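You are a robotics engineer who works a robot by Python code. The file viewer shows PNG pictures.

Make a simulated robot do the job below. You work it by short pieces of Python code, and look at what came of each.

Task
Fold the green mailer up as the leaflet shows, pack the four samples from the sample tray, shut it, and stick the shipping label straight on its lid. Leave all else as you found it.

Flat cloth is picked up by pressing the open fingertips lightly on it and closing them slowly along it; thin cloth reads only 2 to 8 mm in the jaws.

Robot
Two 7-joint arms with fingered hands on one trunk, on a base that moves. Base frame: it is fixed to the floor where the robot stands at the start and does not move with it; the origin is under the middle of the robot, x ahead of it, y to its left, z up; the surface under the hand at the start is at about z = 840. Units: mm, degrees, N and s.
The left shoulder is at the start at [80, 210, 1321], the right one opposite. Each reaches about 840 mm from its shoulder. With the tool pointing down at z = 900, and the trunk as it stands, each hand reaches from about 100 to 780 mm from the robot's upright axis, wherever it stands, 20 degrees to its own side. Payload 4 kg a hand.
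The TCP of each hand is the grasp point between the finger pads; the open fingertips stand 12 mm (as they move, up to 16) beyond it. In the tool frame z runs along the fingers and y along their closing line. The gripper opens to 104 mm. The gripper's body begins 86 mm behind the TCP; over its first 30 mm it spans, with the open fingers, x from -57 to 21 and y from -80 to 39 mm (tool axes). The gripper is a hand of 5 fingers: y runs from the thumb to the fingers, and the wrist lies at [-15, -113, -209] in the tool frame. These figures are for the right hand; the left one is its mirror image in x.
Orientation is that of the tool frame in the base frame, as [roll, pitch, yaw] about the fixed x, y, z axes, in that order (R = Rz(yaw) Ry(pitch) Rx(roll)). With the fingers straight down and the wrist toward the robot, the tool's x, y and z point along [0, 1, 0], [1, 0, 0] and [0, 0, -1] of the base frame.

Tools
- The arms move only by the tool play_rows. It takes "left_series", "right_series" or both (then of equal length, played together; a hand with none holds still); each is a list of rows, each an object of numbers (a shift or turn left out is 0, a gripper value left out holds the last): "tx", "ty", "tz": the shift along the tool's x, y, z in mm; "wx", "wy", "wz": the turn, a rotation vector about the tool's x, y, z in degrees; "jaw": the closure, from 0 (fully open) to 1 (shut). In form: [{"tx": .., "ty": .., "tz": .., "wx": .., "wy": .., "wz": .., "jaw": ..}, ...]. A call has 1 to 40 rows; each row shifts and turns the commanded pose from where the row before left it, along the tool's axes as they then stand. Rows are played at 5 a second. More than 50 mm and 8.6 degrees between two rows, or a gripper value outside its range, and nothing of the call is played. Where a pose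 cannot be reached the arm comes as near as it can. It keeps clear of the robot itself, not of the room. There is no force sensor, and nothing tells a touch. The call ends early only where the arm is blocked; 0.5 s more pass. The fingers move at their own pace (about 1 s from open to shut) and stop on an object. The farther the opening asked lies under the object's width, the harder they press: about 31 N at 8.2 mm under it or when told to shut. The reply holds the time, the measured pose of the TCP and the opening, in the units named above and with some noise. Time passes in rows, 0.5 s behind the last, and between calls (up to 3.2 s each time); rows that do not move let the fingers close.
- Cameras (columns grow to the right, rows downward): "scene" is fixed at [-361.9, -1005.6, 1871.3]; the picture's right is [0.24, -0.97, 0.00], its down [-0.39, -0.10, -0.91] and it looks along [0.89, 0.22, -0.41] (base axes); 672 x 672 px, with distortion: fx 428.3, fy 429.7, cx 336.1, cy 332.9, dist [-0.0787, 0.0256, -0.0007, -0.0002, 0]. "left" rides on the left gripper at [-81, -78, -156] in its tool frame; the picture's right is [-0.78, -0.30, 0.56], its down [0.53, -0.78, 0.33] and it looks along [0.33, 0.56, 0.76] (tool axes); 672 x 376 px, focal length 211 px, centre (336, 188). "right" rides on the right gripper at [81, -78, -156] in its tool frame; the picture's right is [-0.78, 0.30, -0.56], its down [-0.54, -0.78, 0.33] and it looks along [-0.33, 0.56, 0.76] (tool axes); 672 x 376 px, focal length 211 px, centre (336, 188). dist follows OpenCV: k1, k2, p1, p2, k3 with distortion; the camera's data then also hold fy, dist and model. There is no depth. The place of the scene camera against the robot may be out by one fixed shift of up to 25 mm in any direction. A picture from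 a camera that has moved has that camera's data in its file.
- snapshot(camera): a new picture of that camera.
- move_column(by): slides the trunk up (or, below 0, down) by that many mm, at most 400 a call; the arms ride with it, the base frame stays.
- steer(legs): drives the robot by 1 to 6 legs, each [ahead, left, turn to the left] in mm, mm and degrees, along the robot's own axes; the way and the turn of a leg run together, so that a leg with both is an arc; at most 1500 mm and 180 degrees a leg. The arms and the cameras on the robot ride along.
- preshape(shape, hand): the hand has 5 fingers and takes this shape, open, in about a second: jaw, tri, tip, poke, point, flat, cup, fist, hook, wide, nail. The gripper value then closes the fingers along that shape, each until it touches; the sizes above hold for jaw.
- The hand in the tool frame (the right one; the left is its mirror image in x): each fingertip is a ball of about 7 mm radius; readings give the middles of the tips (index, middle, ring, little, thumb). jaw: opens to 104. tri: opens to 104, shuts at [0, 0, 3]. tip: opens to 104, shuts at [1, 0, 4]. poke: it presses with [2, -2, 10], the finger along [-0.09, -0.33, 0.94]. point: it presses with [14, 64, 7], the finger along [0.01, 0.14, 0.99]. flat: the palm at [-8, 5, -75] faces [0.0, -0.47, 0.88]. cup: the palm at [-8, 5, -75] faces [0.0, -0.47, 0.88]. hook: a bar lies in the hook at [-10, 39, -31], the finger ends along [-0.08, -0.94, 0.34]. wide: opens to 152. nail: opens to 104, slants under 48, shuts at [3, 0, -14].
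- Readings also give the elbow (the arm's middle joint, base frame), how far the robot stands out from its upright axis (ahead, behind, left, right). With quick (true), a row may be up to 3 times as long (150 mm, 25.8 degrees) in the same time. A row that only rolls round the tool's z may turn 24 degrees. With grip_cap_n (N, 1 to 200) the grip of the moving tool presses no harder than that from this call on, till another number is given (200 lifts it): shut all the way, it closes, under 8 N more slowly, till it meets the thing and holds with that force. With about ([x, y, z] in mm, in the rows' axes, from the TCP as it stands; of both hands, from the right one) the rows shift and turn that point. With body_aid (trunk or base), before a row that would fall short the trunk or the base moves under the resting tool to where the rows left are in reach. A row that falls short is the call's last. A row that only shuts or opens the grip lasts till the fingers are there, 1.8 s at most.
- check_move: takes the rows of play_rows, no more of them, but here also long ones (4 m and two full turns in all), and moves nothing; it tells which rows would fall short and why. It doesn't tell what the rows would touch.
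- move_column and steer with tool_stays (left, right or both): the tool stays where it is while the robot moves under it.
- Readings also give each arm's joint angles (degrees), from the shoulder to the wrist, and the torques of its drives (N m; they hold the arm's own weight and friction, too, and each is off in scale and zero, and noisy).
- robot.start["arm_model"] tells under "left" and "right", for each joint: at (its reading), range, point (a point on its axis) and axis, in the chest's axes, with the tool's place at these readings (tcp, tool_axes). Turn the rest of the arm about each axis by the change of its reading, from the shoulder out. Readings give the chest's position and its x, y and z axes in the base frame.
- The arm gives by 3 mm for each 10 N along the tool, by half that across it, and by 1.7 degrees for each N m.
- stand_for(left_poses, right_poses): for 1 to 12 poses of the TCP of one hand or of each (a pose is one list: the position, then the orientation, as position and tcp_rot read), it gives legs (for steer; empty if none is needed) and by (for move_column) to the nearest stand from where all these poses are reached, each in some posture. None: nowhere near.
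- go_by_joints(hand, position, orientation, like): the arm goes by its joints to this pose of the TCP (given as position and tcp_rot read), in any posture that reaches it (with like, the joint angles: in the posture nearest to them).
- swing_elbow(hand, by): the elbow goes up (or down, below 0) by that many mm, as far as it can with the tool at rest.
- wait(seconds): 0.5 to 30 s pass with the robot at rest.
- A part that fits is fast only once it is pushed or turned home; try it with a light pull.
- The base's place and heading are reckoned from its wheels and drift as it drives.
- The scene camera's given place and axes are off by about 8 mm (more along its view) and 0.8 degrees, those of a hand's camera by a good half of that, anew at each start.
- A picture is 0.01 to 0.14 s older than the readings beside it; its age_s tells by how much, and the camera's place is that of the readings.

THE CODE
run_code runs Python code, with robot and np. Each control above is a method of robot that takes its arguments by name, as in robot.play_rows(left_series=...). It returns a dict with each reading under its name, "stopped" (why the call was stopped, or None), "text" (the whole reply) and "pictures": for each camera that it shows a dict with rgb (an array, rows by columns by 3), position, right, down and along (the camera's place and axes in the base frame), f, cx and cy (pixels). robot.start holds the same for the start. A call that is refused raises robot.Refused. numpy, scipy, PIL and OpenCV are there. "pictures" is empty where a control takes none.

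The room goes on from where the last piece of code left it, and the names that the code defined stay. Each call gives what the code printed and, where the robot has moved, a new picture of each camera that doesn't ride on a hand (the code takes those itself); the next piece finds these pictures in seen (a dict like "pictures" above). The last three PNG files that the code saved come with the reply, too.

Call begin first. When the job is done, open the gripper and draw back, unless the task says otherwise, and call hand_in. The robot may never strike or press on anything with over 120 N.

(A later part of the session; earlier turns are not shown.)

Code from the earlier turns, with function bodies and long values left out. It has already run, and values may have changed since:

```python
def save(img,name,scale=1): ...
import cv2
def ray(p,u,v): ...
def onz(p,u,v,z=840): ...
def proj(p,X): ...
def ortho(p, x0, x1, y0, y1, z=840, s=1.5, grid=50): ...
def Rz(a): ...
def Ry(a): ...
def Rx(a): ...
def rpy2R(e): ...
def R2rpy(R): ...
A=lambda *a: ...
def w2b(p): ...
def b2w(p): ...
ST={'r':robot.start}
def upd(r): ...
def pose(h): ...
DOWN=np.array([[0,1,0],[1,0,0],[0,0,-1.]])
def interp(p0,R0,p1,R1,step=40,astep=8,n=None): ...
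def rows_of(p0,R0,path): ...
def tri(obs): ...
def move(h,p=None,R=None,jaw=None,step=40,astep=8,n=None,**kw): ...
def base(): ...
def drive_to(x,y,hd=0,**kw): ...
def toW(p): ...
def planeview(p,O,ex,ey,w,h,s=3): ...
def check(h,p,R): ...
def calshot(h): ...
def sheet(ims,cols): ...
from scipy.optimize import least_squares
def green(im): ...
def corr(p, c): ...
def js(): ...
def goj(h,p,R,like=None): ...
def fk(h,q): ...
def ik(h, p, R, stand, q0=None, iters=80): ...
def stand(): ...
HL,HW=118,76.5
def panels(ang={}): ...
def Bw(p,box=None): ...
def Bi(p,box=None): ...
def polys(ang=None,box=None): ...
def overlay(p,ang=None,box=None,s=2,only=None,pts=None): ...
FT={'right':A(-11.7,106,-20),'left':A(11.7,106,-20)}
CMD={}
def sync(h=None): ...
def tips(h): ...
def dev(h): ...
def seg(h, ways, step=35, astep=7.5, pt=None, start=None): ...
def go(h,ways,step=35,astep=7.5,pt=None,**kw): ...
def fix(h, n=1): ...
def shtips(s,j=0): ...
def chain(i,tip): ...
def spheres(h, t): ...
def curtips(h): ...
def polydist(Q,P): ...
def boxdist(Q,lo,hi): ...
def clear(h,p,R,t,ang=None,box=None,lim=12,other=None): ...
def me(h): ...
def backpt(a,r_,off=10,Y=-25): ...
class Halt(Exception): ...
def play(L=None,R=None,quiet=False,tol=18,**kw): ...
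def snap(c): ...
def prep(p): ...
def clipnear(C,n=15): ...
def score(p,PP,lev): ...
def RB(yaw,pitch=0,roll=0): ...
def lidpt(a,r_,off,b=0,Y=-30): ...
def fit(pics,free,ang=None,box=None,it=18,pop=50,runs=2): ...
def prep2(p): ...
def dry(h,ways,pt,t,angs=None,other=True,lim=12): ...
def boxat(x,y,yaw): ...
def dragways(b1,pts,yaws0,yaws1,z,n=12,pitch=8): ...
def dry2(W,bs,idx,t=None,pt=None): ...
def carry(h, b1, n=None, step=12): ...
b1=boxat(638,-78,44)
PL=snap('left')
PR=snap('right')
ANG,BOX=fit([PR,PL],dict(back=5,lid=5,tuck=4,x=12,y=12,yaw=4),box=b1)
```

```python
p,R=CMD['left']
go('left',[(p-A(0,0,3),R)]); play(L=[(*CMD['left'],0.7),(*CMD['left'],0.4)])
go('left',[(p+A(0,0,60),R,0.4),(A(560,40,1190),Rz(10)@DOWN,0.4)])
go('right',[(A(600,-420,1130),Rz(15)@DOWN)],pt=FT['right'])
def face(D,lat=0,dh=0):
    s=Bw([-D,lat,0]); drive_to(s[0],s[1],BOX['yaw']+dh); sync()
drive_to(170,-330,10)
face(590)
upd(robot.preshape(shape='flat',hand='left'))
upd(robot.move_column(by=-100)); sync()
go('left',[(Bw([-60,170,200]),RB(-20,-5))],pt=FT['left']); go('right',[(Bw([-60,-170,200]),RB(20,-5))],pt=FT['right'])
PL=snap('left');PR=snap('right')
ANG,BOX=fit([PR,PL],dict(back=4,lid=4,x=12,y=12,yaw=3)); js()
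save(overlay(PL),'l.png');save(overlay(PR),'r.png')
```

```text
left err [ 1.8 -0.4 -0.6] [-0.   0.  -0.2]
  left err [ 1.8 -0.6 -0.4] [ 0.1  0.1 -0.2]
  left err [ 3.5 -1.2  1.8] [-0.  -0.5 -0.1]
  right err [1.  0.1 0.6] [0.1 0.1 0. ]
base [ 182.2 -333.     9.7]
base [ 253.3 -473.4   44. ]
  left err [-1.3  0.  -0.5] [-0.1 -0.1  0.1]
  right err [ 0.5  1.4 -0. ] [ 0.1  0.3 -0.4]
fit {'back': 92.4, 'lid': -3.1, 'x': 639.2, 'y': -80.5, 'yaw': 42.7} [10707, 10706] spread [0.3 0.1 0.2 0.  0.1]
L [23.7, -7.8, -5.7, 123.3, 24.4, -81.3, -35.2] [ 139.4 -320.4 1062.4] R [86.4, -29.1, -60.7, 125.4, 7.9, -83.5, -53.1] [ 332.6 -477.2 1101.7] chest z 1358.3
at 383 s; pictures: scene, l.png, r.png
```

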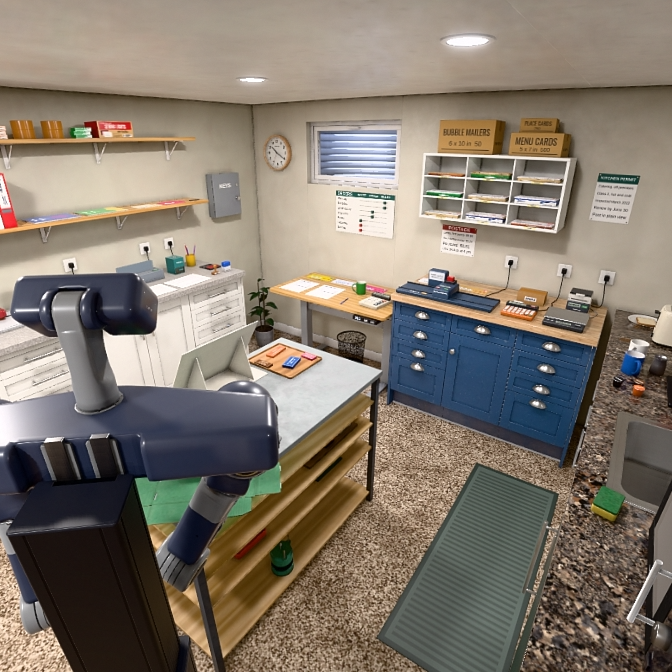

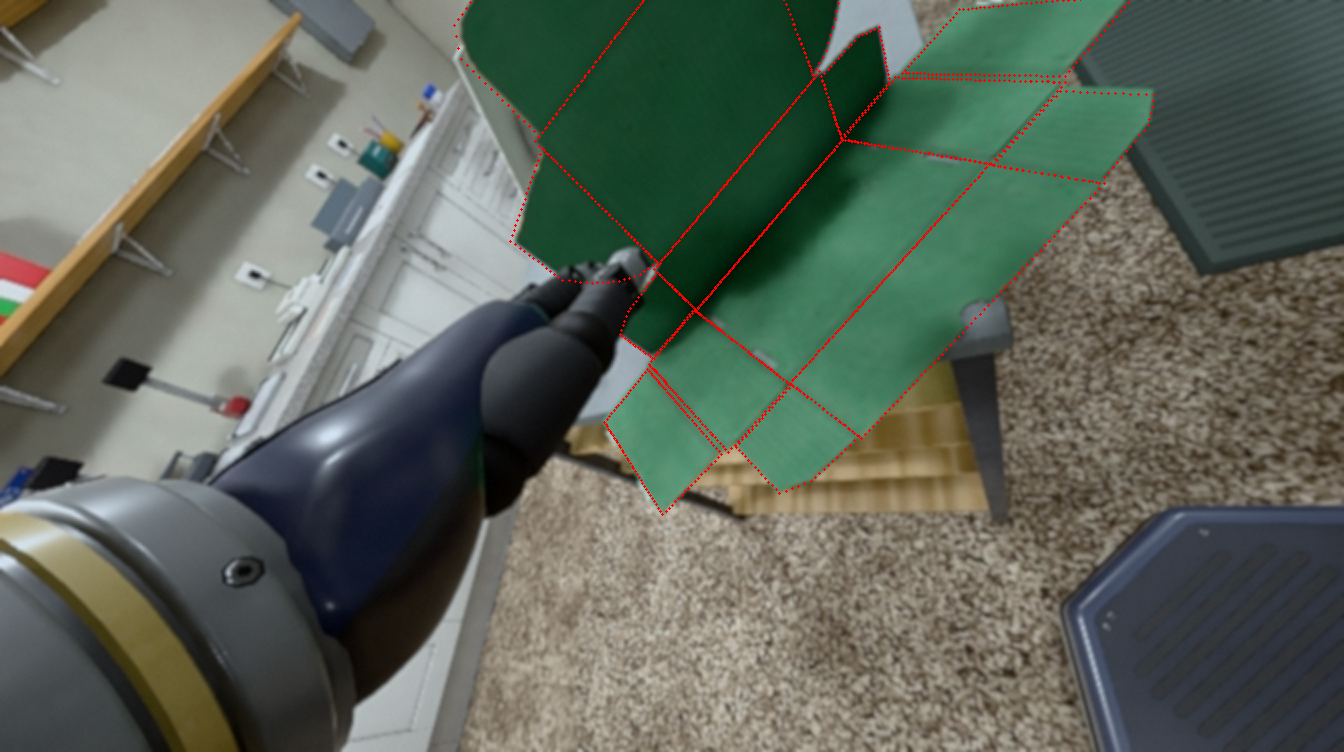

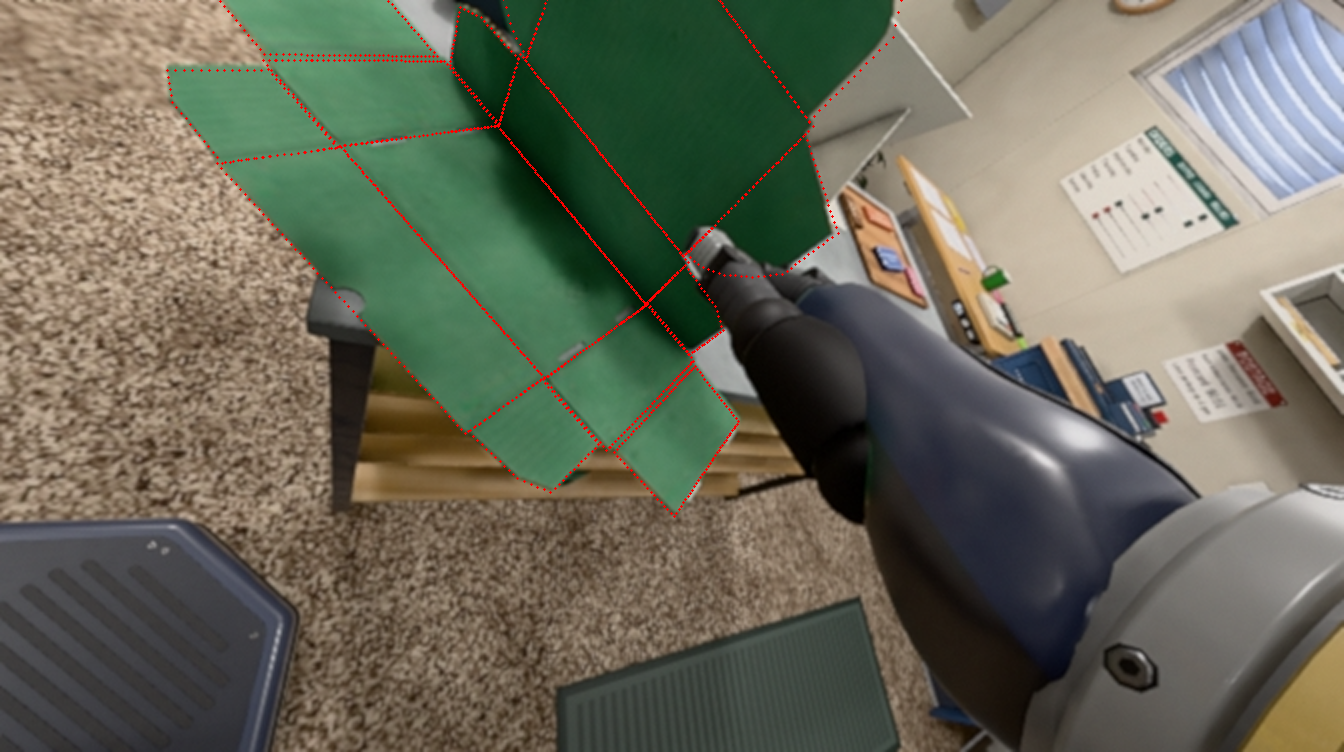

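```python
print(onz(PR,154,159,840),onz(PL,505,163,840))
def frontpt(a,r_,off=9,Y=-85):
    a=np.radians(a); return Bw([-HW-r_*np.cos(a)-off*np.sin(a),Y,r_*np.sin(a)-off*np.cos(a)])
RH=RB(-25,22)
dry('left',[(Bw([35,30,7]),RH)]*2,FT['left'],shtips('flat'),[dict(front=0),dict(front=135)],other=False,lim=20)
fw=[(Bw([-185,-110,80]),RB(20,-20)),(Bw([-180,-100,-30]),RB(20,-30)),(frontpt(0,56,30),RB(20,-32))]
farc=[(0,14,-32,-85),(15,10,-30,-85),(30,9,-26,-85),(45,9,-22,-83),(60,9,-20,-80),(75,9,-18,-77),(90,9,-15,-75),(105,9,-8,-75),(118,9,0,-75),(130,9,5,-75)]
fa=[(frontpt(a_,54,o,Y),RB(20,p_)) for a_,o,p_,Y in farc]
dry('right',fw+fa,FT['right'],shtips('flat'),[{}]*3+[dict(front=f[0]) for f in farc],other=False)
print(clear('right',fa[-1][0]-fa[-1][1]@FT['right'],fa[-1][1],shtips('flat'),dict(ANG,front=130),other=(Bw([35,30,7])-RH@FT['left'],RH,shtips('flat')),lim=60))
```

```text
[ 509.9 -199.6  840. ] [ 513.9 -199.9  840. ]
0 {'front': 0} {'base': ('middle2', -1), 'TABLE': ('middle2', 1)} ik 0 40 elb [ 233. -167. 1084.]
1 {'front': 135} {'base': ('middle2', -1), 'front': ('thumb2', -8), 'TABLE': ('middle2', 1)} ik 0 40 elb [ 229. -155. 1088.]
0 {} {} ik 0 20 elb [ 326. -761. 1164.]
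1 {} {} ik 0 39 elb [ 408. -716. 1099.]
2 {} {} ik 0 47 elb [ 409. -678. 1081.]
3 {'front': 0} {'front': ('middle1', -3), 'earFR': ('ring1', -2)} ik 0 45 elb [ 400. -685. 1086.]
4 {'front': 15} {'front': ('middle1', -2), 'earFR': ('ring1', -1)} ik 0 41 elb [ 389. -700. 1095.]
5 {'front': 30} {'front': ('middle1', 0), 'earFR': ('ring1', 2)} ik 0 38 elb [ 377. -708. 1102.]
6 {'front': 45} {'front': ('middle2', 1), 'earFR': ('ring1', 5)} ik 0 37 elb [ 361. -705. 1106.]
7 {'front': 60} {'front': ('middle2', 1), 'earFR': ('ring2', 8)} ik 0 37 elb [ 355. -698. 1105.]
8 {'front': 75} {'front': ('middle2', 1), 'earFR': ('ring2', 11)} ik 0 39 elb [ 359. -691. 1100.]
9 {'front': 90} {'front': ('middle2', 1)} ik 0 42 elb [ 373. -685. 1092.]
10 {'front': 105} {'front': ('middle2', 1)} ik 0 47 elb [ 392. -668. 1081.]
11 {'front': 118} {'front': ('middle2', 1)} ik 0 47 elb [ 412. -640. 1069.]
12 {'front': 130} {'front': ('middle2', 1)} ik 0 48 elb [ 428. -615. 1062.]
{'base': ('middle2', 39), 'front': ('middle2', 1), 'sideR': ('ring2', 47), 'earFR': ('ring2', 14), 'TABLE': ('middle2', 41), 'OTHER': ('index2', 42)}
at 383 s; pictures: none, as the robot has not moved
```

```python
RH=RB(-5,30); HP=[46,45]
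dry('left',[(Bw(HP+[7]),RH)],FT['left'],shtips('flat'),[dict(front=135)],other=False,lim=25)
def hold(h,xy,R,z=1.5,pre=()):
    go(h,list(pre)+[(Bw([xy[0],xy[1],22]),R)],pt=FT[h],quiet=True); fix(h)
    t0=np.array(ST['r'][h+'_joint torques'])
    go(h,[(Bw([xy[0],xy[1],z]),R)],pt=FT[h],step=8); print('  tips',Bi(tips(h))[1],'dtau',np.array(ST['r'][h+'_joint torques'])-t0)
hold('left',HP,RH,pre=[(Bw([20,60,110]),RH)])
farc=[(0,14,-38,-82),(15,10,-34,-82),(30,9,-28,-82),(45,9,-22,-80),(60,9,-20,-78),(75,9,-18,-76),(90,9,-15,-75),(105,9,-8,-75),(116,9,0,-75),(126,9,5,-75)]
fa=[(frontpt(a_,54,o,Y),RB(18,p_)) for a_,o,p_,Y in farc]
fw=[(Bw([-185,-110,80]),RB(20,-20)),(Bw([-180,-100,-30]),RB(20,-34)),(frontpt(0,54,30,-82),RB(18,-38))]
go('right',fw,pt=FT['right']); js()
go('right',fa,pt=FT['right'],step=10,astep=4)
PLa=snap('left');PRa=snap('right')
a,b=fit([PLa,PRa],dict(front=8,x=4,y=4,yaw=2),dict(ANG,front=125),runs=1)
go('right',[(frontpt(a_,54,9,-75),RB(18,p_)) for a_,p_ in[(110,0),(90,-10),(65,-15)]]+[(Bw([-150,-130,110]),RB(25,-10))],pt=FT['right'],step=12)
PL=snap('left');PR=snap('right')
ANG,BOX=fit([PL,PR],dict(front=8,earFR=8,x=3,y=3,yaw=2),dict(ANG,front=88),b)
save(overlay(PLa,a,b),'la.png');save(overlay(PR),'r.png')
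```

```text
0 {'front': 135} {'base': ('middle2', -1), 'front': ('thumb1', 13), 'back': ('middle1', 22), 'TABLE': ('middle2', 1)} ik 0 33 elb [ 272. -138. 1111.]
  left fixed (array([ 0.5,  0.6, -1.6]), array([-0.2, -0.2,  0.4]))
  left err [ 0.7 -0.7  2.9] [ 0.6 -1.1  0.3]
  tips [45.7 44.5  6.3] dtau [ 0.4 -3.2 -0.7 -2.5 -0.1  0.1  0.1]
  right err [ 0.5  1.5 -0.4] [ 0.1 -0.   0.1]
L [-6.8, 32.6, -20.5, 59.8, 8.5, -82.6, 18.6] [ 277.5 -172.3 1095.5] R [82.5, -26.3, -19.3, 44.2, 90.1, -65.2, -160.4] [ 337.  -480.6 1099.1] chest z 1359.2
  right err [-1.6 -1.2  0.2] [ 0.4 -0.2 -0.2]
fit {'front': 75.5, 'x': 603.0, 'y': -109.5, 'yaw': 39.7} [20407] spread [0. 0. 0. 0.]
  right err [-0.3 -0.2 -1.1] [ 0.4  0.2 -0.1]
fit {'front': 82.5, 'earFR': 2.7, 'x': 588.9, 'y': -126.8, 'yaw': 40.5} [19334, 19333] spread [5.9 1.1 0.3 1.  0.9]
at 400 s; pictures: scene, la.png, r.png
```

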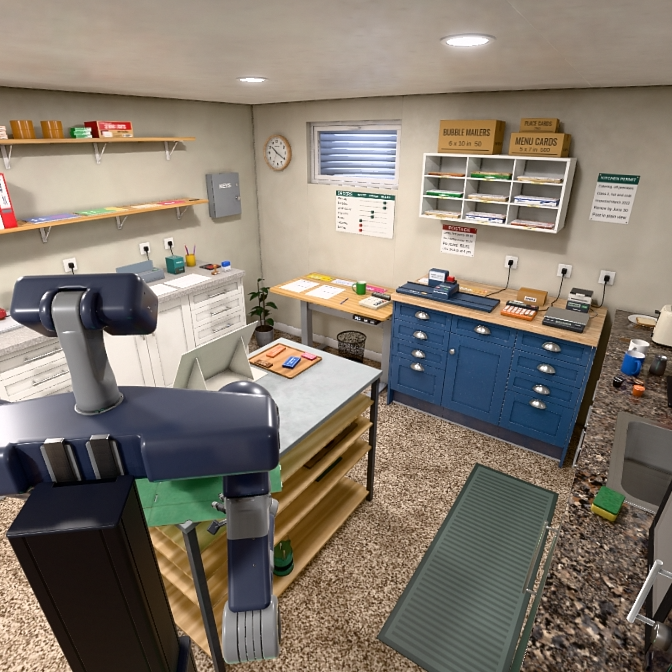

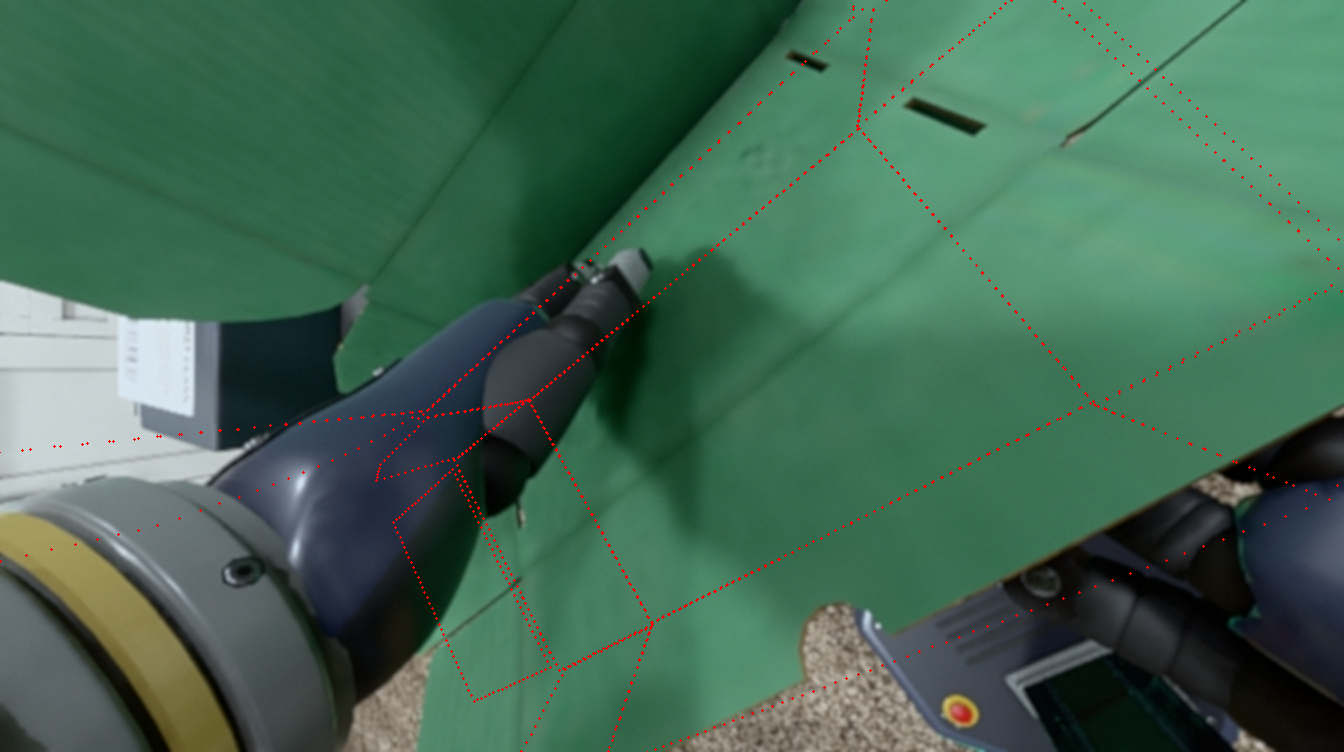

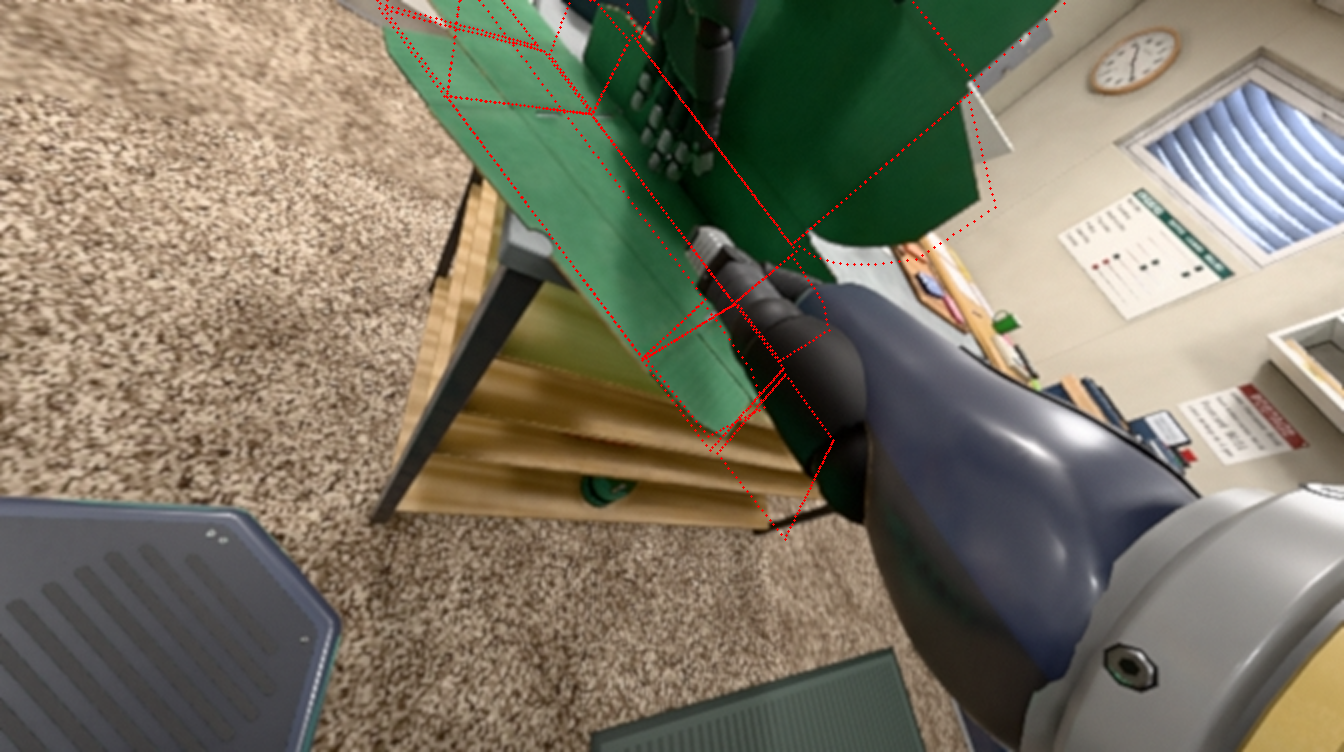

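```python
BOX=boxat(639,-80,42.7); ANG['front']=0; ANG['earFR']=0
go('left',[(CMD['left'][0]+A(0,0,30),None)],step=10)
go('left',[(Bw([-60,170,200]),RB(-20,-5))],pt=FT['left']); go('right',[(Bw([-60,-170,200]),RB(20,-5))],pt=FT['right'])
PL=snap('left');PR=snap('right')
ANG,BOX=fit([PR,PL],dict(back=6,lid=6,front=5,x=12,y=12,yaw=4)); js()
save(overlay(PR),'r.png')
```

```text
left err [-0.3  0.2  0.1] [-0.  -0.1  0.4]
  left err [-1.4 -1.3  0.1] [ 0.  -0.3  0.4]
  right err [-2.2 -1.   0.6] [ 0.4 -0.2 -0.1]
fit {'back': 96.4, 'lid': -0.9, 'front': 0.8, 'x': 636.5, 'y': -88.1, 'yaw': 44.6} [10667, 10666] spread [0.2 1.5 1.7 0.8 0.3 0.1]
L [22.9, -8.0, -4.4, 123.1, 25.1, -81.2, -35.8] [ 138.6 -321.4 1067.2] R [6.7, -12.8, 0.3, 126.6, 17.5, -75.1, -24.0] [ 387.8 -617.6 1070.7] chest z 1358.9
at 405 s; pictures: scene, r.png
```

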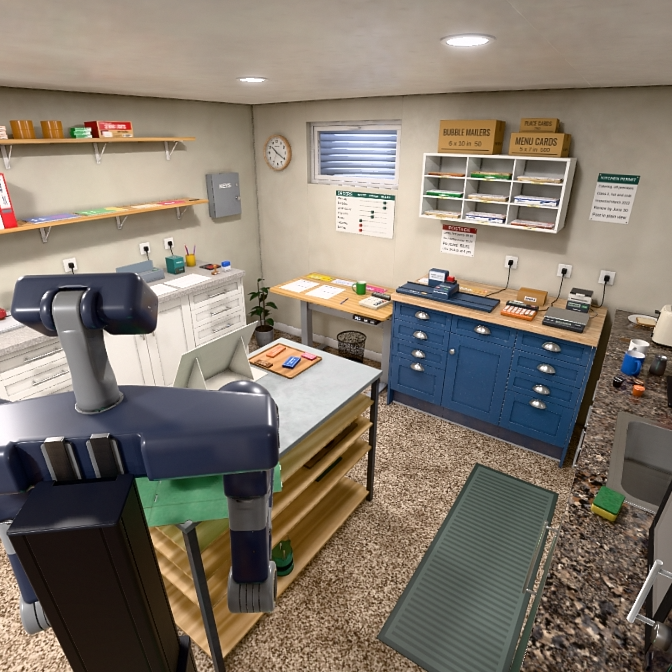

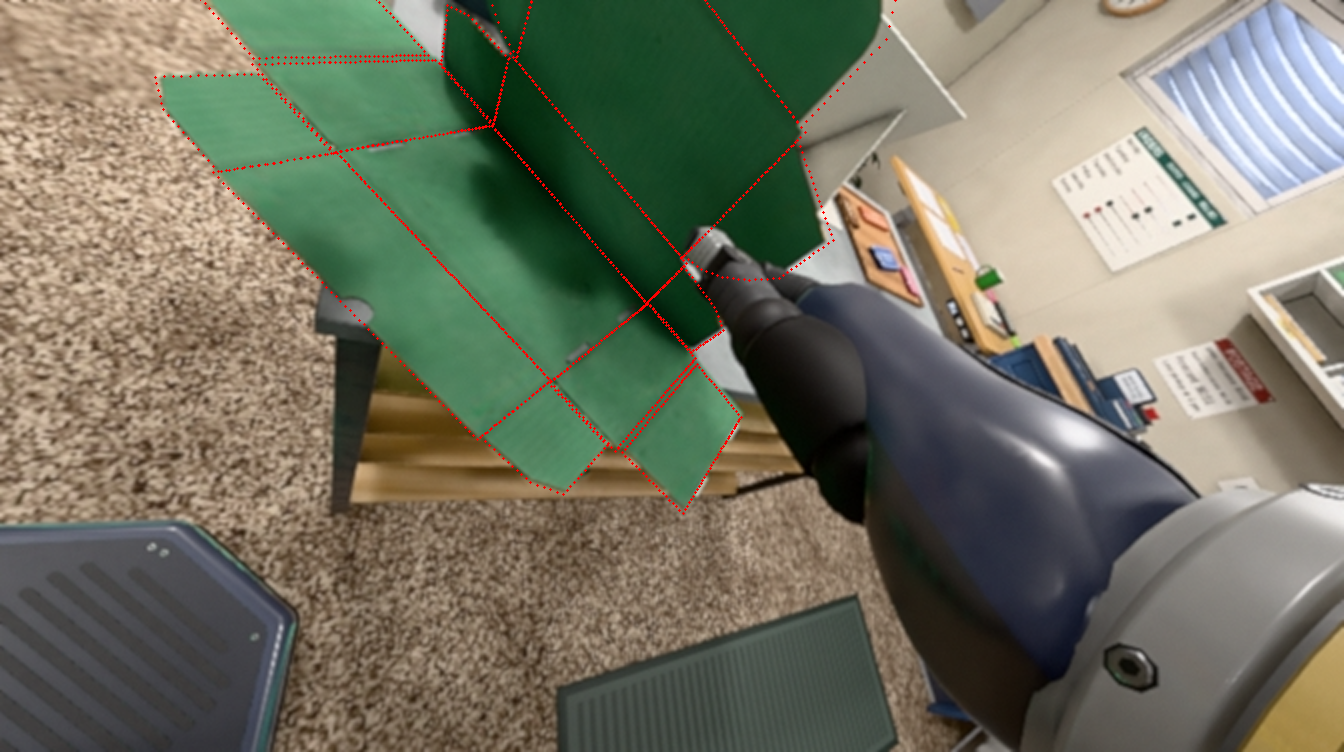

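```python
RH=RB(-3,38); HP=[-25,-10]
dry('left',[(Bw(HP+[7]),RH)],FT['left'],shtips('flat'),[dict(front=88)],other=False,lim=25)
go('right',[(Bw([-185,-130,100]),RB(20,-20))],pt=FT['right'])
hold('left',HP,RH,z=1,pre=[(Bw([-30,30,110]),RH)])
farc=[(0,14,-38,-85),(15,10,-34,-85),(30,9,-28,-85),(45,9,-22,-83)]
fa=[(frontpt(a_,56,o,Y),RB(18,p_)) for a_,o,p_,Y in farc]
fw=[(Bw([-180,-100,-30]),RB(20,-34)),(frontpt(0,56,30,-85),RB(18,-38))]
go('right',fw,pt=FT['right'])
go('right',fa,pt=FT['right'],step=10,astep=4)
PLa=snap('left');PRa=snap('right'); print(dev('left'),Bi(tips('left'))[1])
a,b=fit([PLa,PRa],dict(front=10,earFR=8,x=3,y=3,yaw=2),dict(ANG,front=45),runs=1)
save(overlay(PLa,a,b),'la.png');save(overlay(PRa,a,b),'r.png')
```

```text
0 {'front': 88} {'base': ('middle2', -1), 'front': ('thumb1', 1), 'TABLE': ('middle2', 1)} ik 0 26 elb [ 282. -126. 1123.]
  right err [-2.8  1.  -1. ] [ 0.4 -0.2 -0.1]
  left fixed (array([2.4, 0.6, 0.4]), array([0.1, 0.1, 0.3]))
  left err [1.9 1.  4.4] [ 1.4 -1.1  0.2]
  tips [-21.7 -11.3   7.7] dtau [ 0.4 -4.9 -0.6 -2.9 -0.2  0.5  0. ]
  right err [-0.5  0.8  1.8] [ 0.4  0.3 -0.2]
  right err [-1.3 -0.2  0.9] [ 0.4  0.6 -0.3]
(array([7.8, 5. , 2.8]), array([ 1.6, -1.7,  0.2])) [-12.5 -12.6   7.7]
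fit {'front': 45.4, 'earFR': 9.4, 'x': 632.6, 'y': -90.4, 'yaw': 43.6} [12515] spread [0. 0. 0. 0. 0.]
at 417 s; pictures: scene, la.png, r.png
```

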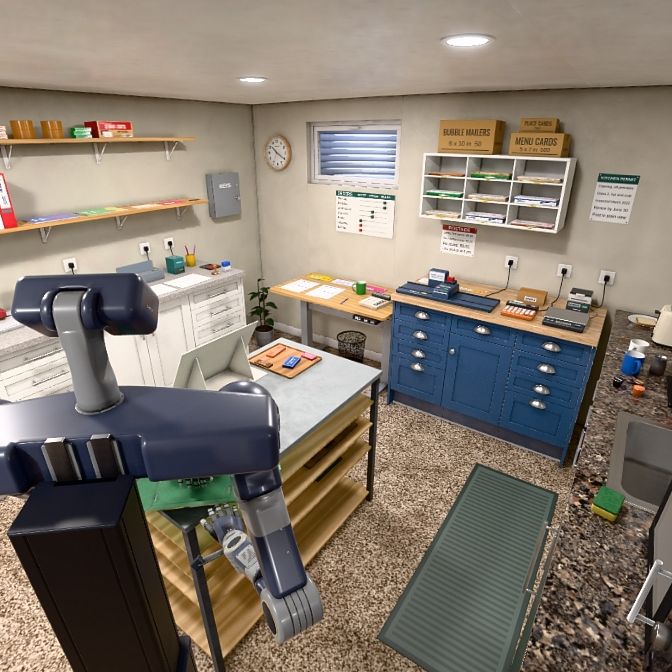

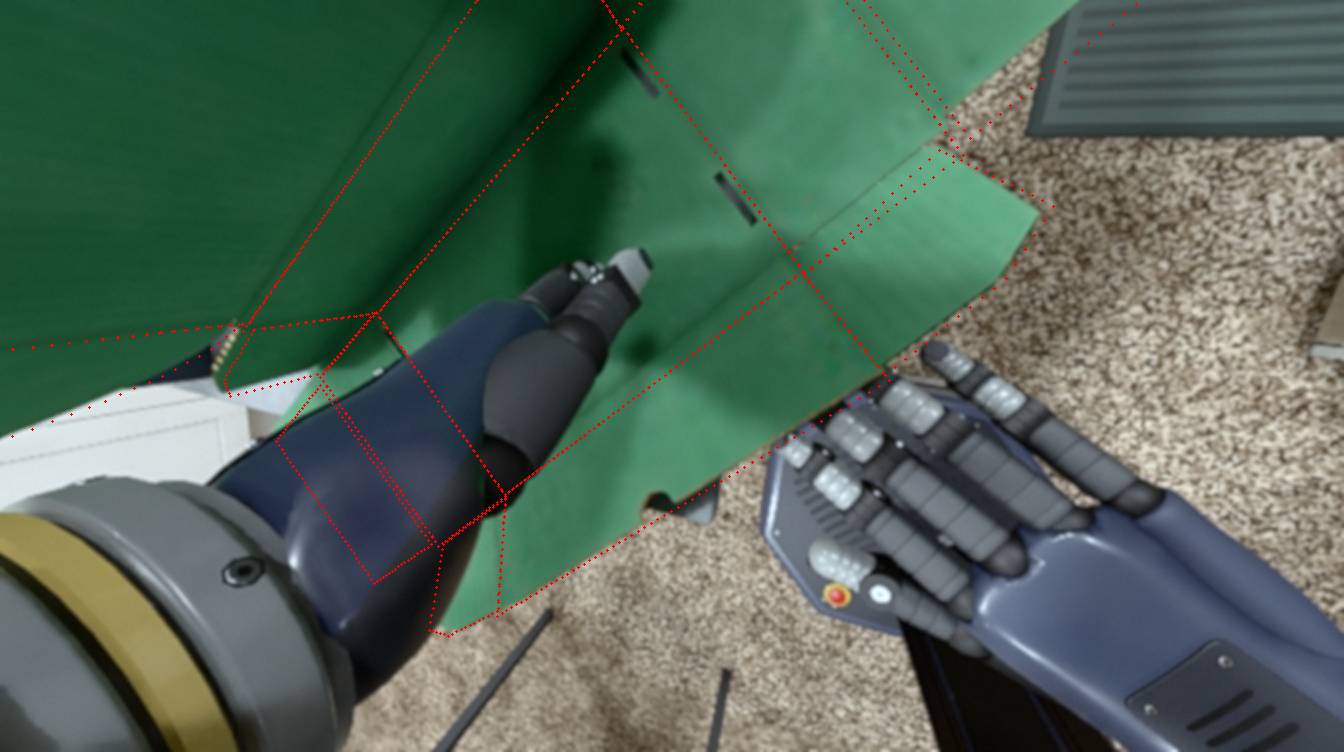

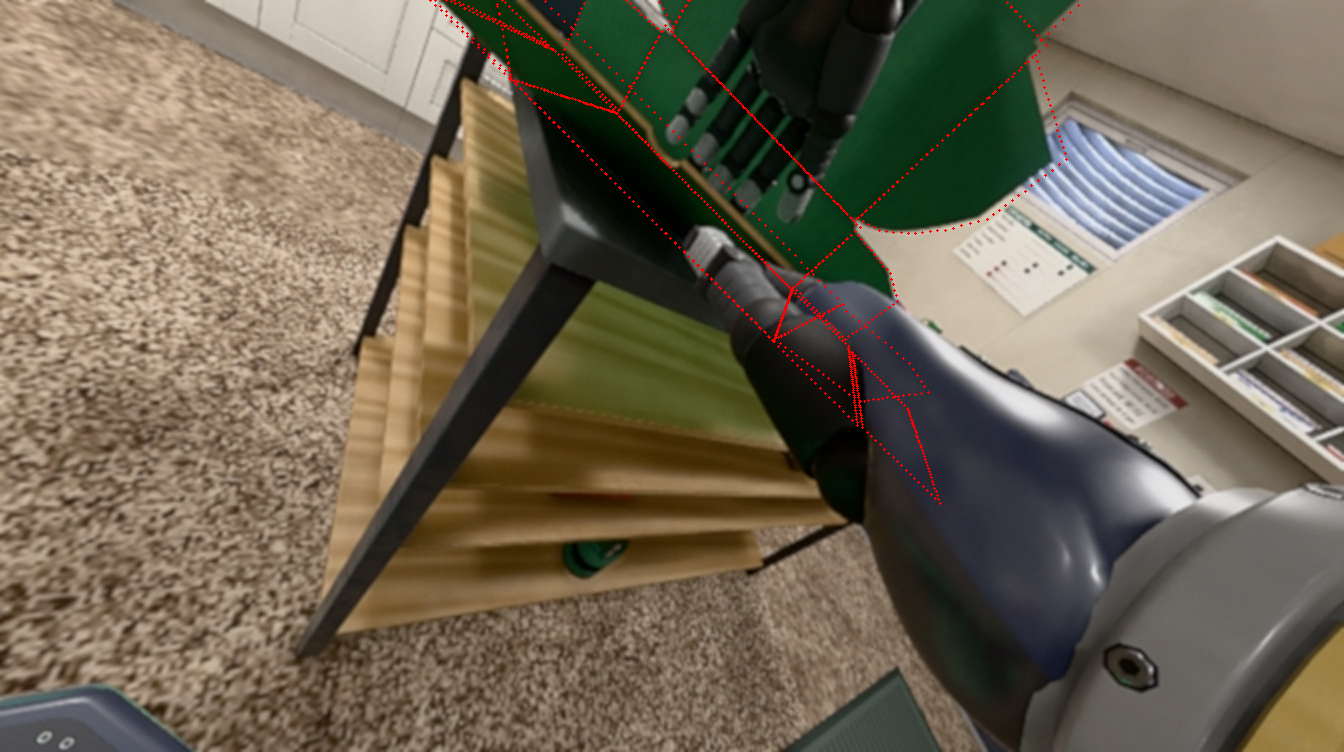

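```python
def BR(b): return Rz(b['yaw'])@Ry(b.get('pitch',0))@Rx(b.get('roll',0))
def BO(b): return A(b['x'],b['y'],b['z']+HW*abs(np.sin(np.radians(b.get('pitch',0))))+b.get('dz',0))
def Bw(p,box=None):
    b=box or BOX; return np.array(p,float)@BR(b).T+BO(b)
def Bi(p,box=None):
    b=box or BOX; return (np.array(p,float)-BO(b))@BR(b)
a,b=fit([PLa,PRa],dict(front=10,earFR=5,back=4,x=6,y=6,yaw=2,pitch=3,roll=2),dict(ANG,front=40),dict(BOX,pitch=0,roll=0))
save(overlay(PLa,a,b),'la.png'); print(ST['r']['right_fingertips'],ST['r']['right_joint torques'],ST['r']['left_joint torques'],ST['r']['chest axes'])
```

```text
fit {'front': 59.9, 'earFR': 1.8, 'back': 100.8, 'x': 621.9, 'y': -102.0, 'yaw': 46.1, 'pitch': -0.9, 'roll': -0.2} [12575, 12567] spread [2.9 2.6 0.5 3.  2.1 0.6 0.1 0.3]
[[11.1, 93.8, -21.1], [-10.5, 102.3, -15.4], [-33.1, 94.9, -22.4], [-54.0, 73.7, -34.3], [40.9, 57.0, -47.0]] [0.29, 2.99, 1.0, 5.0, -0.39, 1.31, -0.1] [-0.93, 4.76, -0.11, 1.74, 0.73, -1.22, 0.15] [[0.9199, 0.392, -0.0011], [-0.392, 0.9199, 0.0007], [0.0013, -0.0002, 1.0]]
at 417 s; pictures: la.png
```

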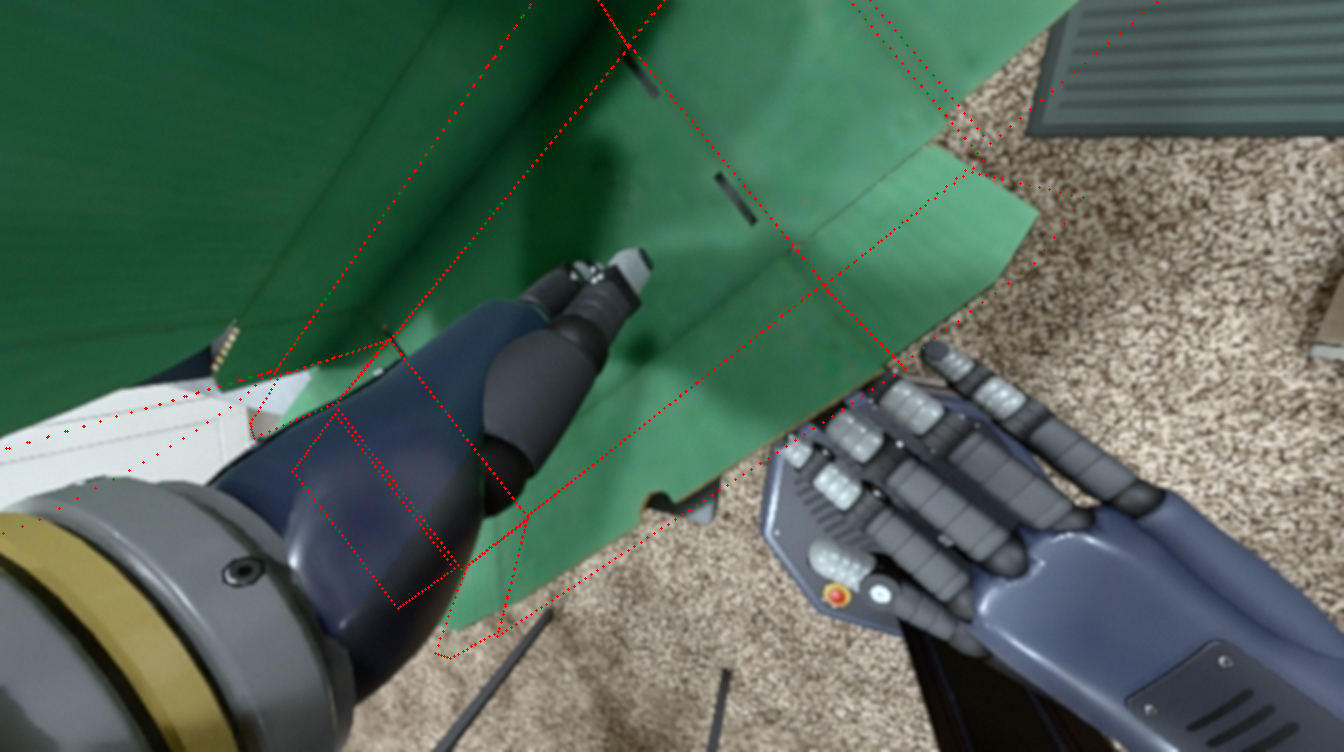

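```python
def ppt(name,xy,ang=None,box=None,off=0):
    F,S=panels(ANG if ang is None else ang); return Bw(F[name][0]@A(xy[0],xy[1],off)+F[name][1],box)
def pfit(obs,free,ang=None,box=None):
    ang=dict(ANG if ang is None else ang); box=dict(box or BOX); ks=list(free)
    def un(v):
        a=dict(ang);b=dict(box)
        for k,x in zip(ks,v): (b if k in box else a)[k]=float(x)
        return a,b
    mu0=np.array([box[k] if k in box else ang.get(k,0) for k in ks],float); sg=np.array([free[k] for k in ks],float)
    def res(v):
        a,b=un(v); return np.r_[np.concatenate([(proj(p,ppt(n,xy,a,b))[0][0]+.5)*2-uv for p,n,xy,uv in obs])/3,(v-mu0)/sg]
    s=least_squares(res,mu0); print('pfit',{k:round(x,1) for k,x in zip(ks,s.x.tolist())},(s.fun[:2*len(obs)]*3).round()); return un(s.x)
obs=[(PLa,'base',(-HW,-HL),(797,245)),(PLa,'earFR',(72,-3),(932,143)),(PLa,'earFR',(72,-60),(1040,212)),(PLa,'back',(79,117),(237,325)),(PLa,'front',(76.5,0),(662,509)),(PRa,'front',(76.5,0),(662,150)),(PRa,'back',(79,-117),(858,226))]
a,b=pfit(obs,dict(front=20,earFR=5,back=6,x=15,y=15,yaw=4,pitch=5,roll=3),dict(ANG,front=40),dict(BOX,pitch=0,roll=0))
for p in(PLa,PRa): print([round(score(p,polys(a_,b_),1)) for a_,b_ in[(a,b),(dict(ANG,front=60,back=101),dict(BOX,x=622,y=-102,yaw=46))]])
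def dbg(p):
    im=p['rgb'].copy(); im[p['green']]=(0,255,0); im[p['dep']<9e3]//=2; im[p['dep']<9e3,0]+=100; return im
save(sheet([dbg(PLa),dbg(PRa)],2),'o.png'); save(overlay(PLa,a,b),'la.png')
```

```text
pfit {'front': 35.1, 'earFR': -0.6, 'back': 98.4, 'x': 640.0, 'y': -83.6, 'yaw': 44.8, 'pitch': 0.3, 'roll': 0.0} [-5.  4.  1.  0.  2. -0.  0. -0.  2. -2.  2.  1.  0. -0.]
[9918, 10009]
[2511, 2585]
at 417 s; pictures: o.png, la.png
```

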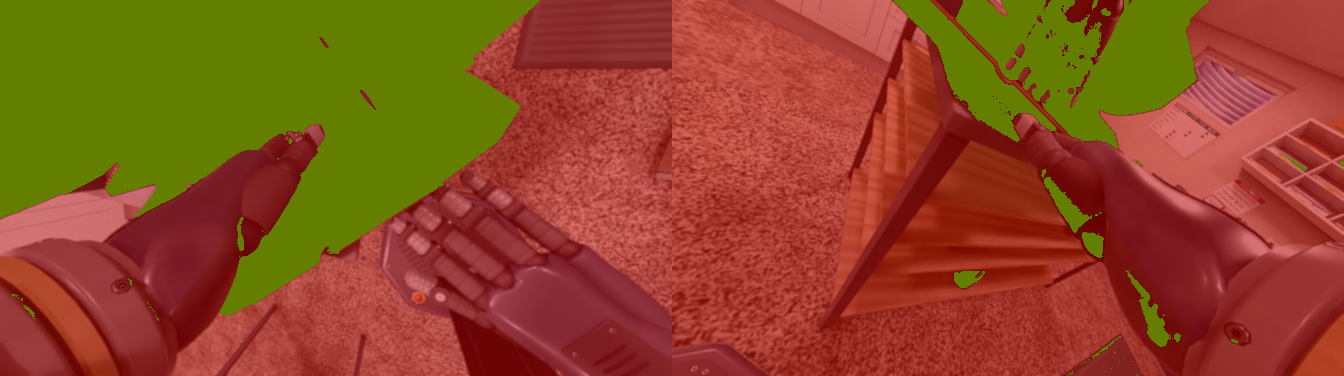

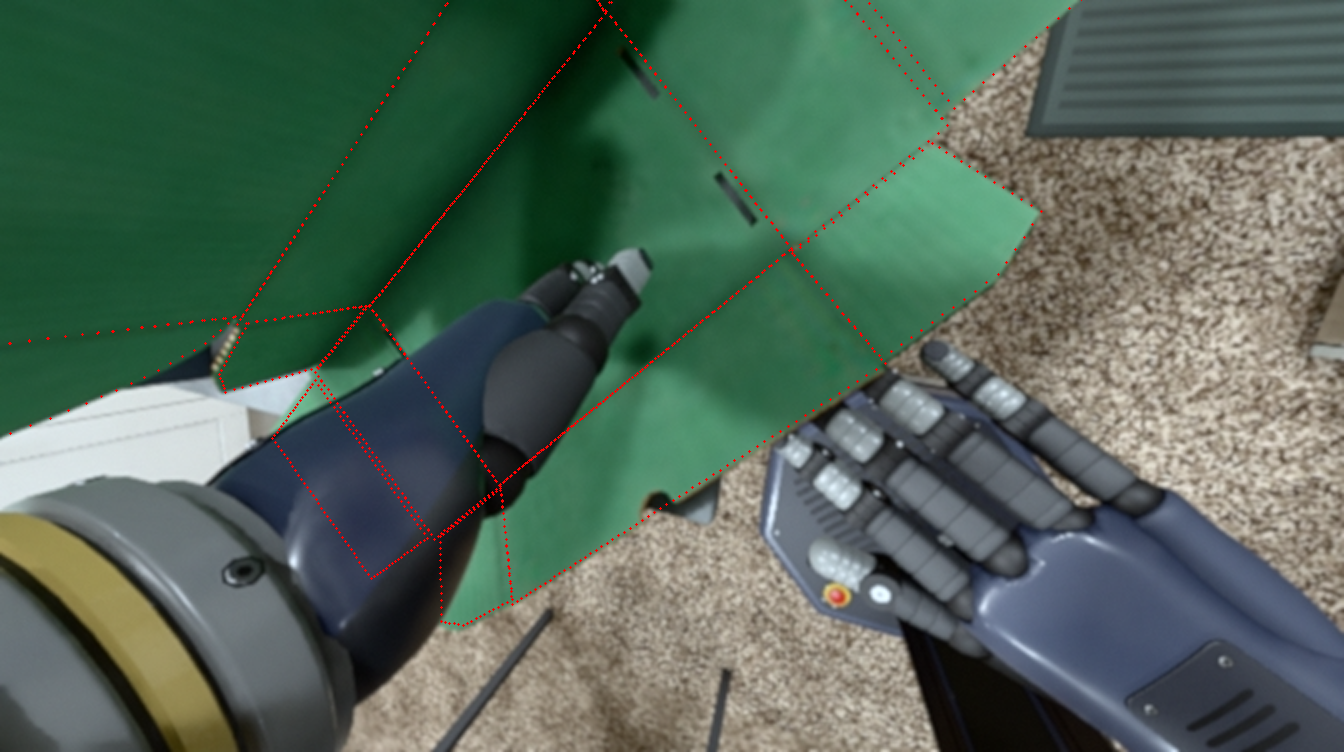

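```python
_u,_v=np.meshgrid(np.arange(0,672,2)+.5,np.arange(0,376,2)+.5)
def prep(p):
    if p.get('v2'): return
    p['v2']=True
    f=np.log(p['rgb'].astype(np.float32)+8); G=[]
    for sg in(2.5,1.0):
        b=cv2.GaussianBlur(f,(0,0),sg); gx=cv2.Sobel(b,-1,1,0)/8*sg; gy=cv2.Sobel(b,-1,0,1)/8*sg
        G.append(np.stack([(gx*gx).sum(2),(gx*gy).sum(2),(gy*gy).sum(2)],2))
    p['G']=G
    r=p['rgb'].astype(np.float32)+3; p['green']=((r[...,1]-np.maximum(r[...,0],r[...,2]))/r[...,1]>0.14)
    D=np.stack([(_u-p['cx'])/p['f'],(_v-p['cy'])/p['f'],np.ones_like(_u)],2).reshape(-1,3).astype(np.float32); nr=np.linalg.norm(D,axis=1); D/=nr[:,None]
    Rc=np.stack([p['right'],p['down'],p['along']],1); dep=np.full(len(D),1e4,np.float32)
    for h,pp,R,t in p.get('hands',[]):
        P,rr,N=spheres(h,t); Q=(P@R.T+pp-p['position'])@Rc
        for k in range(len(Q)):
            if h==p['cam'] and N[k]=='cam': continue
            b=D@Q[k].astype(np.float32); disc=b*b-Q[k]@Q[k]+(rr[k]+2)**2; m=(disc>0)&(b>0)
            dep[m]=np.minimum(dep[m],(b[m]-np.sqrt(disc[m]))/nr[m])
    p['dep']=cv2.resize(dep.reshape(_u.shape),(672,376),interpolation=cv2.INTER_NEAREST)
    p['green']&=p['dep']>9e3
BOX=boxat(b['x'],b['y'],b['yaw']); ANG=a
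ANG,BOX=fit([PLa,PRa],dict(front=10,earFR=5,back=4,x=6,y=6,yaw=2))
save(sheet([dbg(PLa),dbg(PRa)],2),'o.png')
farc=[(48,9,-22,-82),(60,9,-20,-80),(75,9,-18,-76),(90,9,-15,-75)]
go('right',[(frontpt(a_,56,o,Y),RB(18,p_)) for a_,o,p_,Y in farc],pt=FT['right'],step=10,astep=4)
PLa=snap('left');PRa=snap('right'); print(dev('left'),Bi(tips('left'))[1],Bi(tips('right')))
a,b=fit([PLa,PRa],dict(front=10,earFR=8,x=5,y=5,yaw=2),dict(ANG,front=85))
save(overlay(PLa,a,b),'la.png')
```

```text
fit {'front': 17.6, 'earFR': 12.1, 'back': 99.4, 'x': 639.6, 'y': -78.8, 'yaw': 44.4} [12281, 12274] spread [0.  4.5 0.3 0.2 0.2 0. ]
  right err [-1.9  0.1  1.1] [0.5 0.2 0.1]
(array([5.2, 4.4, 3.9]), array([ 1.6, -1.7,  0.2])) [-26.3 -16.4   8.5] [[-106.9  -56.3   53.7]
 [ -89.2  -72.5   51.3]
 [ -87.6  -94.1   63. ]
 [-107.1 -126.4   61. ]
 [-154.9  -40.8   71. ]]
fit {'front': 85.3, 'earFR': -0.5, 'x': 638.7, 'y': -80.1, 'yaw': 45.8} [10839, 10838] spread [0.1 0.1 0.2 0.4 0. ]
at 419 s; pictures: scene, o.png, la.png
```

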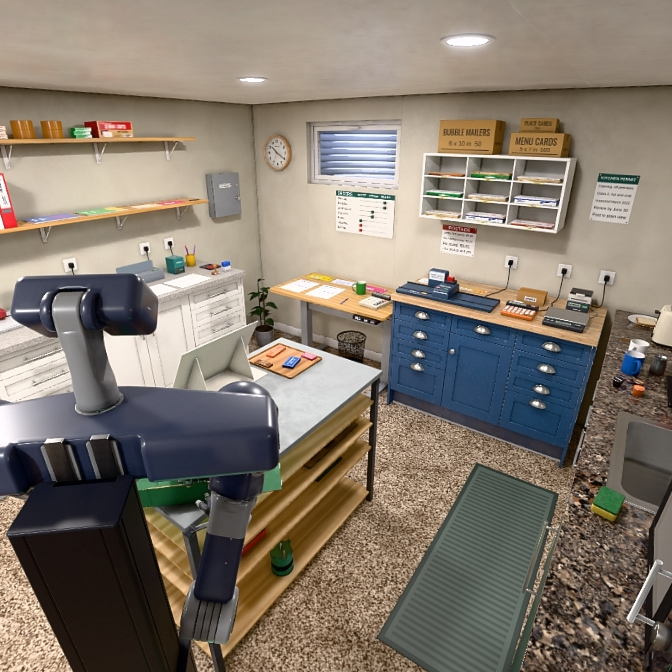

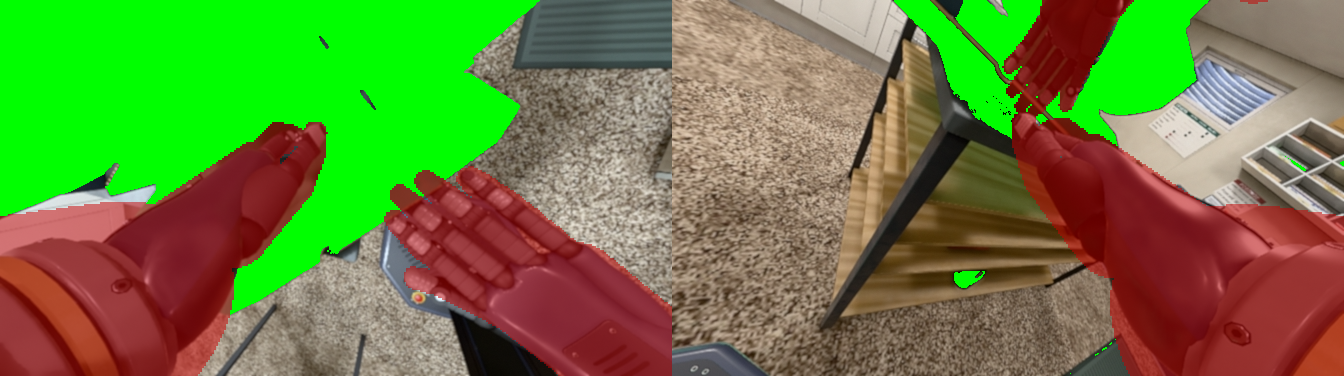

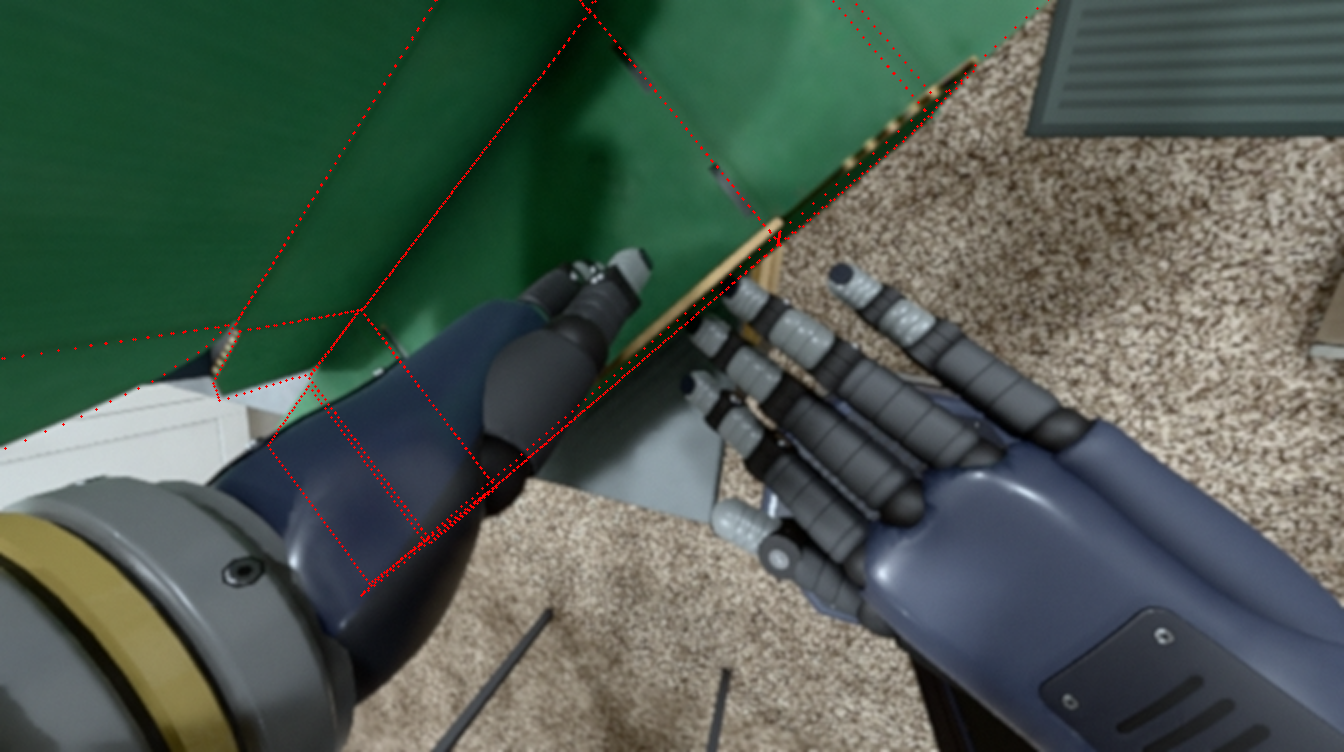

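```python
ANG,BOX=a,b
go('right',[(frontpt(a_,56,9,-75),RB(18,p_)) for a_,p_ in[(75,-18),(55,-20)]]+[(Bw([-150,-75,35]),RB(18,-20))],pt=FT['right'],step=12)
go('left',[(CMD['left'][0]+A(0,0,25),None)],step=10)
PL=snap('left');PR=snap('right')
ANG,BOX=fit([PL,PR],dict(front=8,x=4,y=4,yaw=2),dict(ANG,front=60,earFR=0),runs=1)
RH=RB(-5,32); hold('left',[42,10],RH,z=0.5)
farc=[(55,12,-20),(75,9,-18),(90,9,-15),(105,9,-8),(116,9,0),(126,8,5)]
go('right',[(frontpt(a_,56,o,-70),RB(15,p_)) for a_,o,p_ in farc],pt=FT['right'],step=10,astep=4)
PLa=snap('left');PRa=snap('right'); print(dev('left'),Bi(tips('left'))[1],Bi(tips('right'))[:3])
a,b=fit([PLa,PRa],dict(front=8,x=4,y=4,yaw=2),dict(ANG,front=122),runs=1)
go('right',[(frontpt(a_,54,9,-70),RB(18,p_)) for a_,p_ in[(110,0),(90,-10),(65,-15)]]+[(Bw([-170,-130,130]),RB(25,-5))],pt=FT['right'],step=12)
PL=snap('left');PR=snap('right')
ANG,BOX=fit([PL,PR],dict(front=8,earFR=5,back=3,x=3,y=3,yaw=2),dict(ANG,front=88),b)
save(overlay(PLa,a,b),'la.png');save(overlay(PR),'r.png')
```

```text
right err [ 0.8 -1.6  1.9] [ 0.3  0.1 -0.1]
  left err [ 1.8  1.9 -0.1] [ 0.1 -0.   0.2]
fit {'front': 52.7, 'x': 640.7, 'y': -79.9, 'yaw': 45.7} [11178] spread [0. 0. 0. 0.]
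  left fixed (array([ 0.2, -0.8,  0.4]), array([ 0. , -0.4, -0.2]))
  left err [ 0.2 -0.1  4. ] [ 1.1 -1.4 -0.3]
  tips [40.7  7.8  6.9] dtau [ 0.9 -3.8 -0.4 -2.3 -0.1  0.5  0. ]
  right err [-1.4 -0.7  2.2] [ 0.7 -0.3 -0.3]
(array([4.3, 2.8, 4.2]), array([ 1.1, -1.6, -0.2])) [47.7  7.3  7.9] [[-70.7 -50.7  55.2]
 [-48.6 -66.5  56.1]
 [-54.9 -93.   57.9]]
fit {'front': 100.9, 'x': 657.7, 'y': -71.9, 'yaw': 52.9} [13699] spread [0. 0. 0. 0.]
  right err [-2.4 -0.3  0.4] [ 0.3 -0.2  0.1]
fit {'front': 62.7, 'earFR': 1.1, 'back': 103.2, 'x': 658.0, 'y': -67.9, 'yaw': 52.7} [14180, 14169] spread [0.  0.4 0.2 0.2 0.2 0.1]
at 433 s; pictures: scene, la.png, r.png
```

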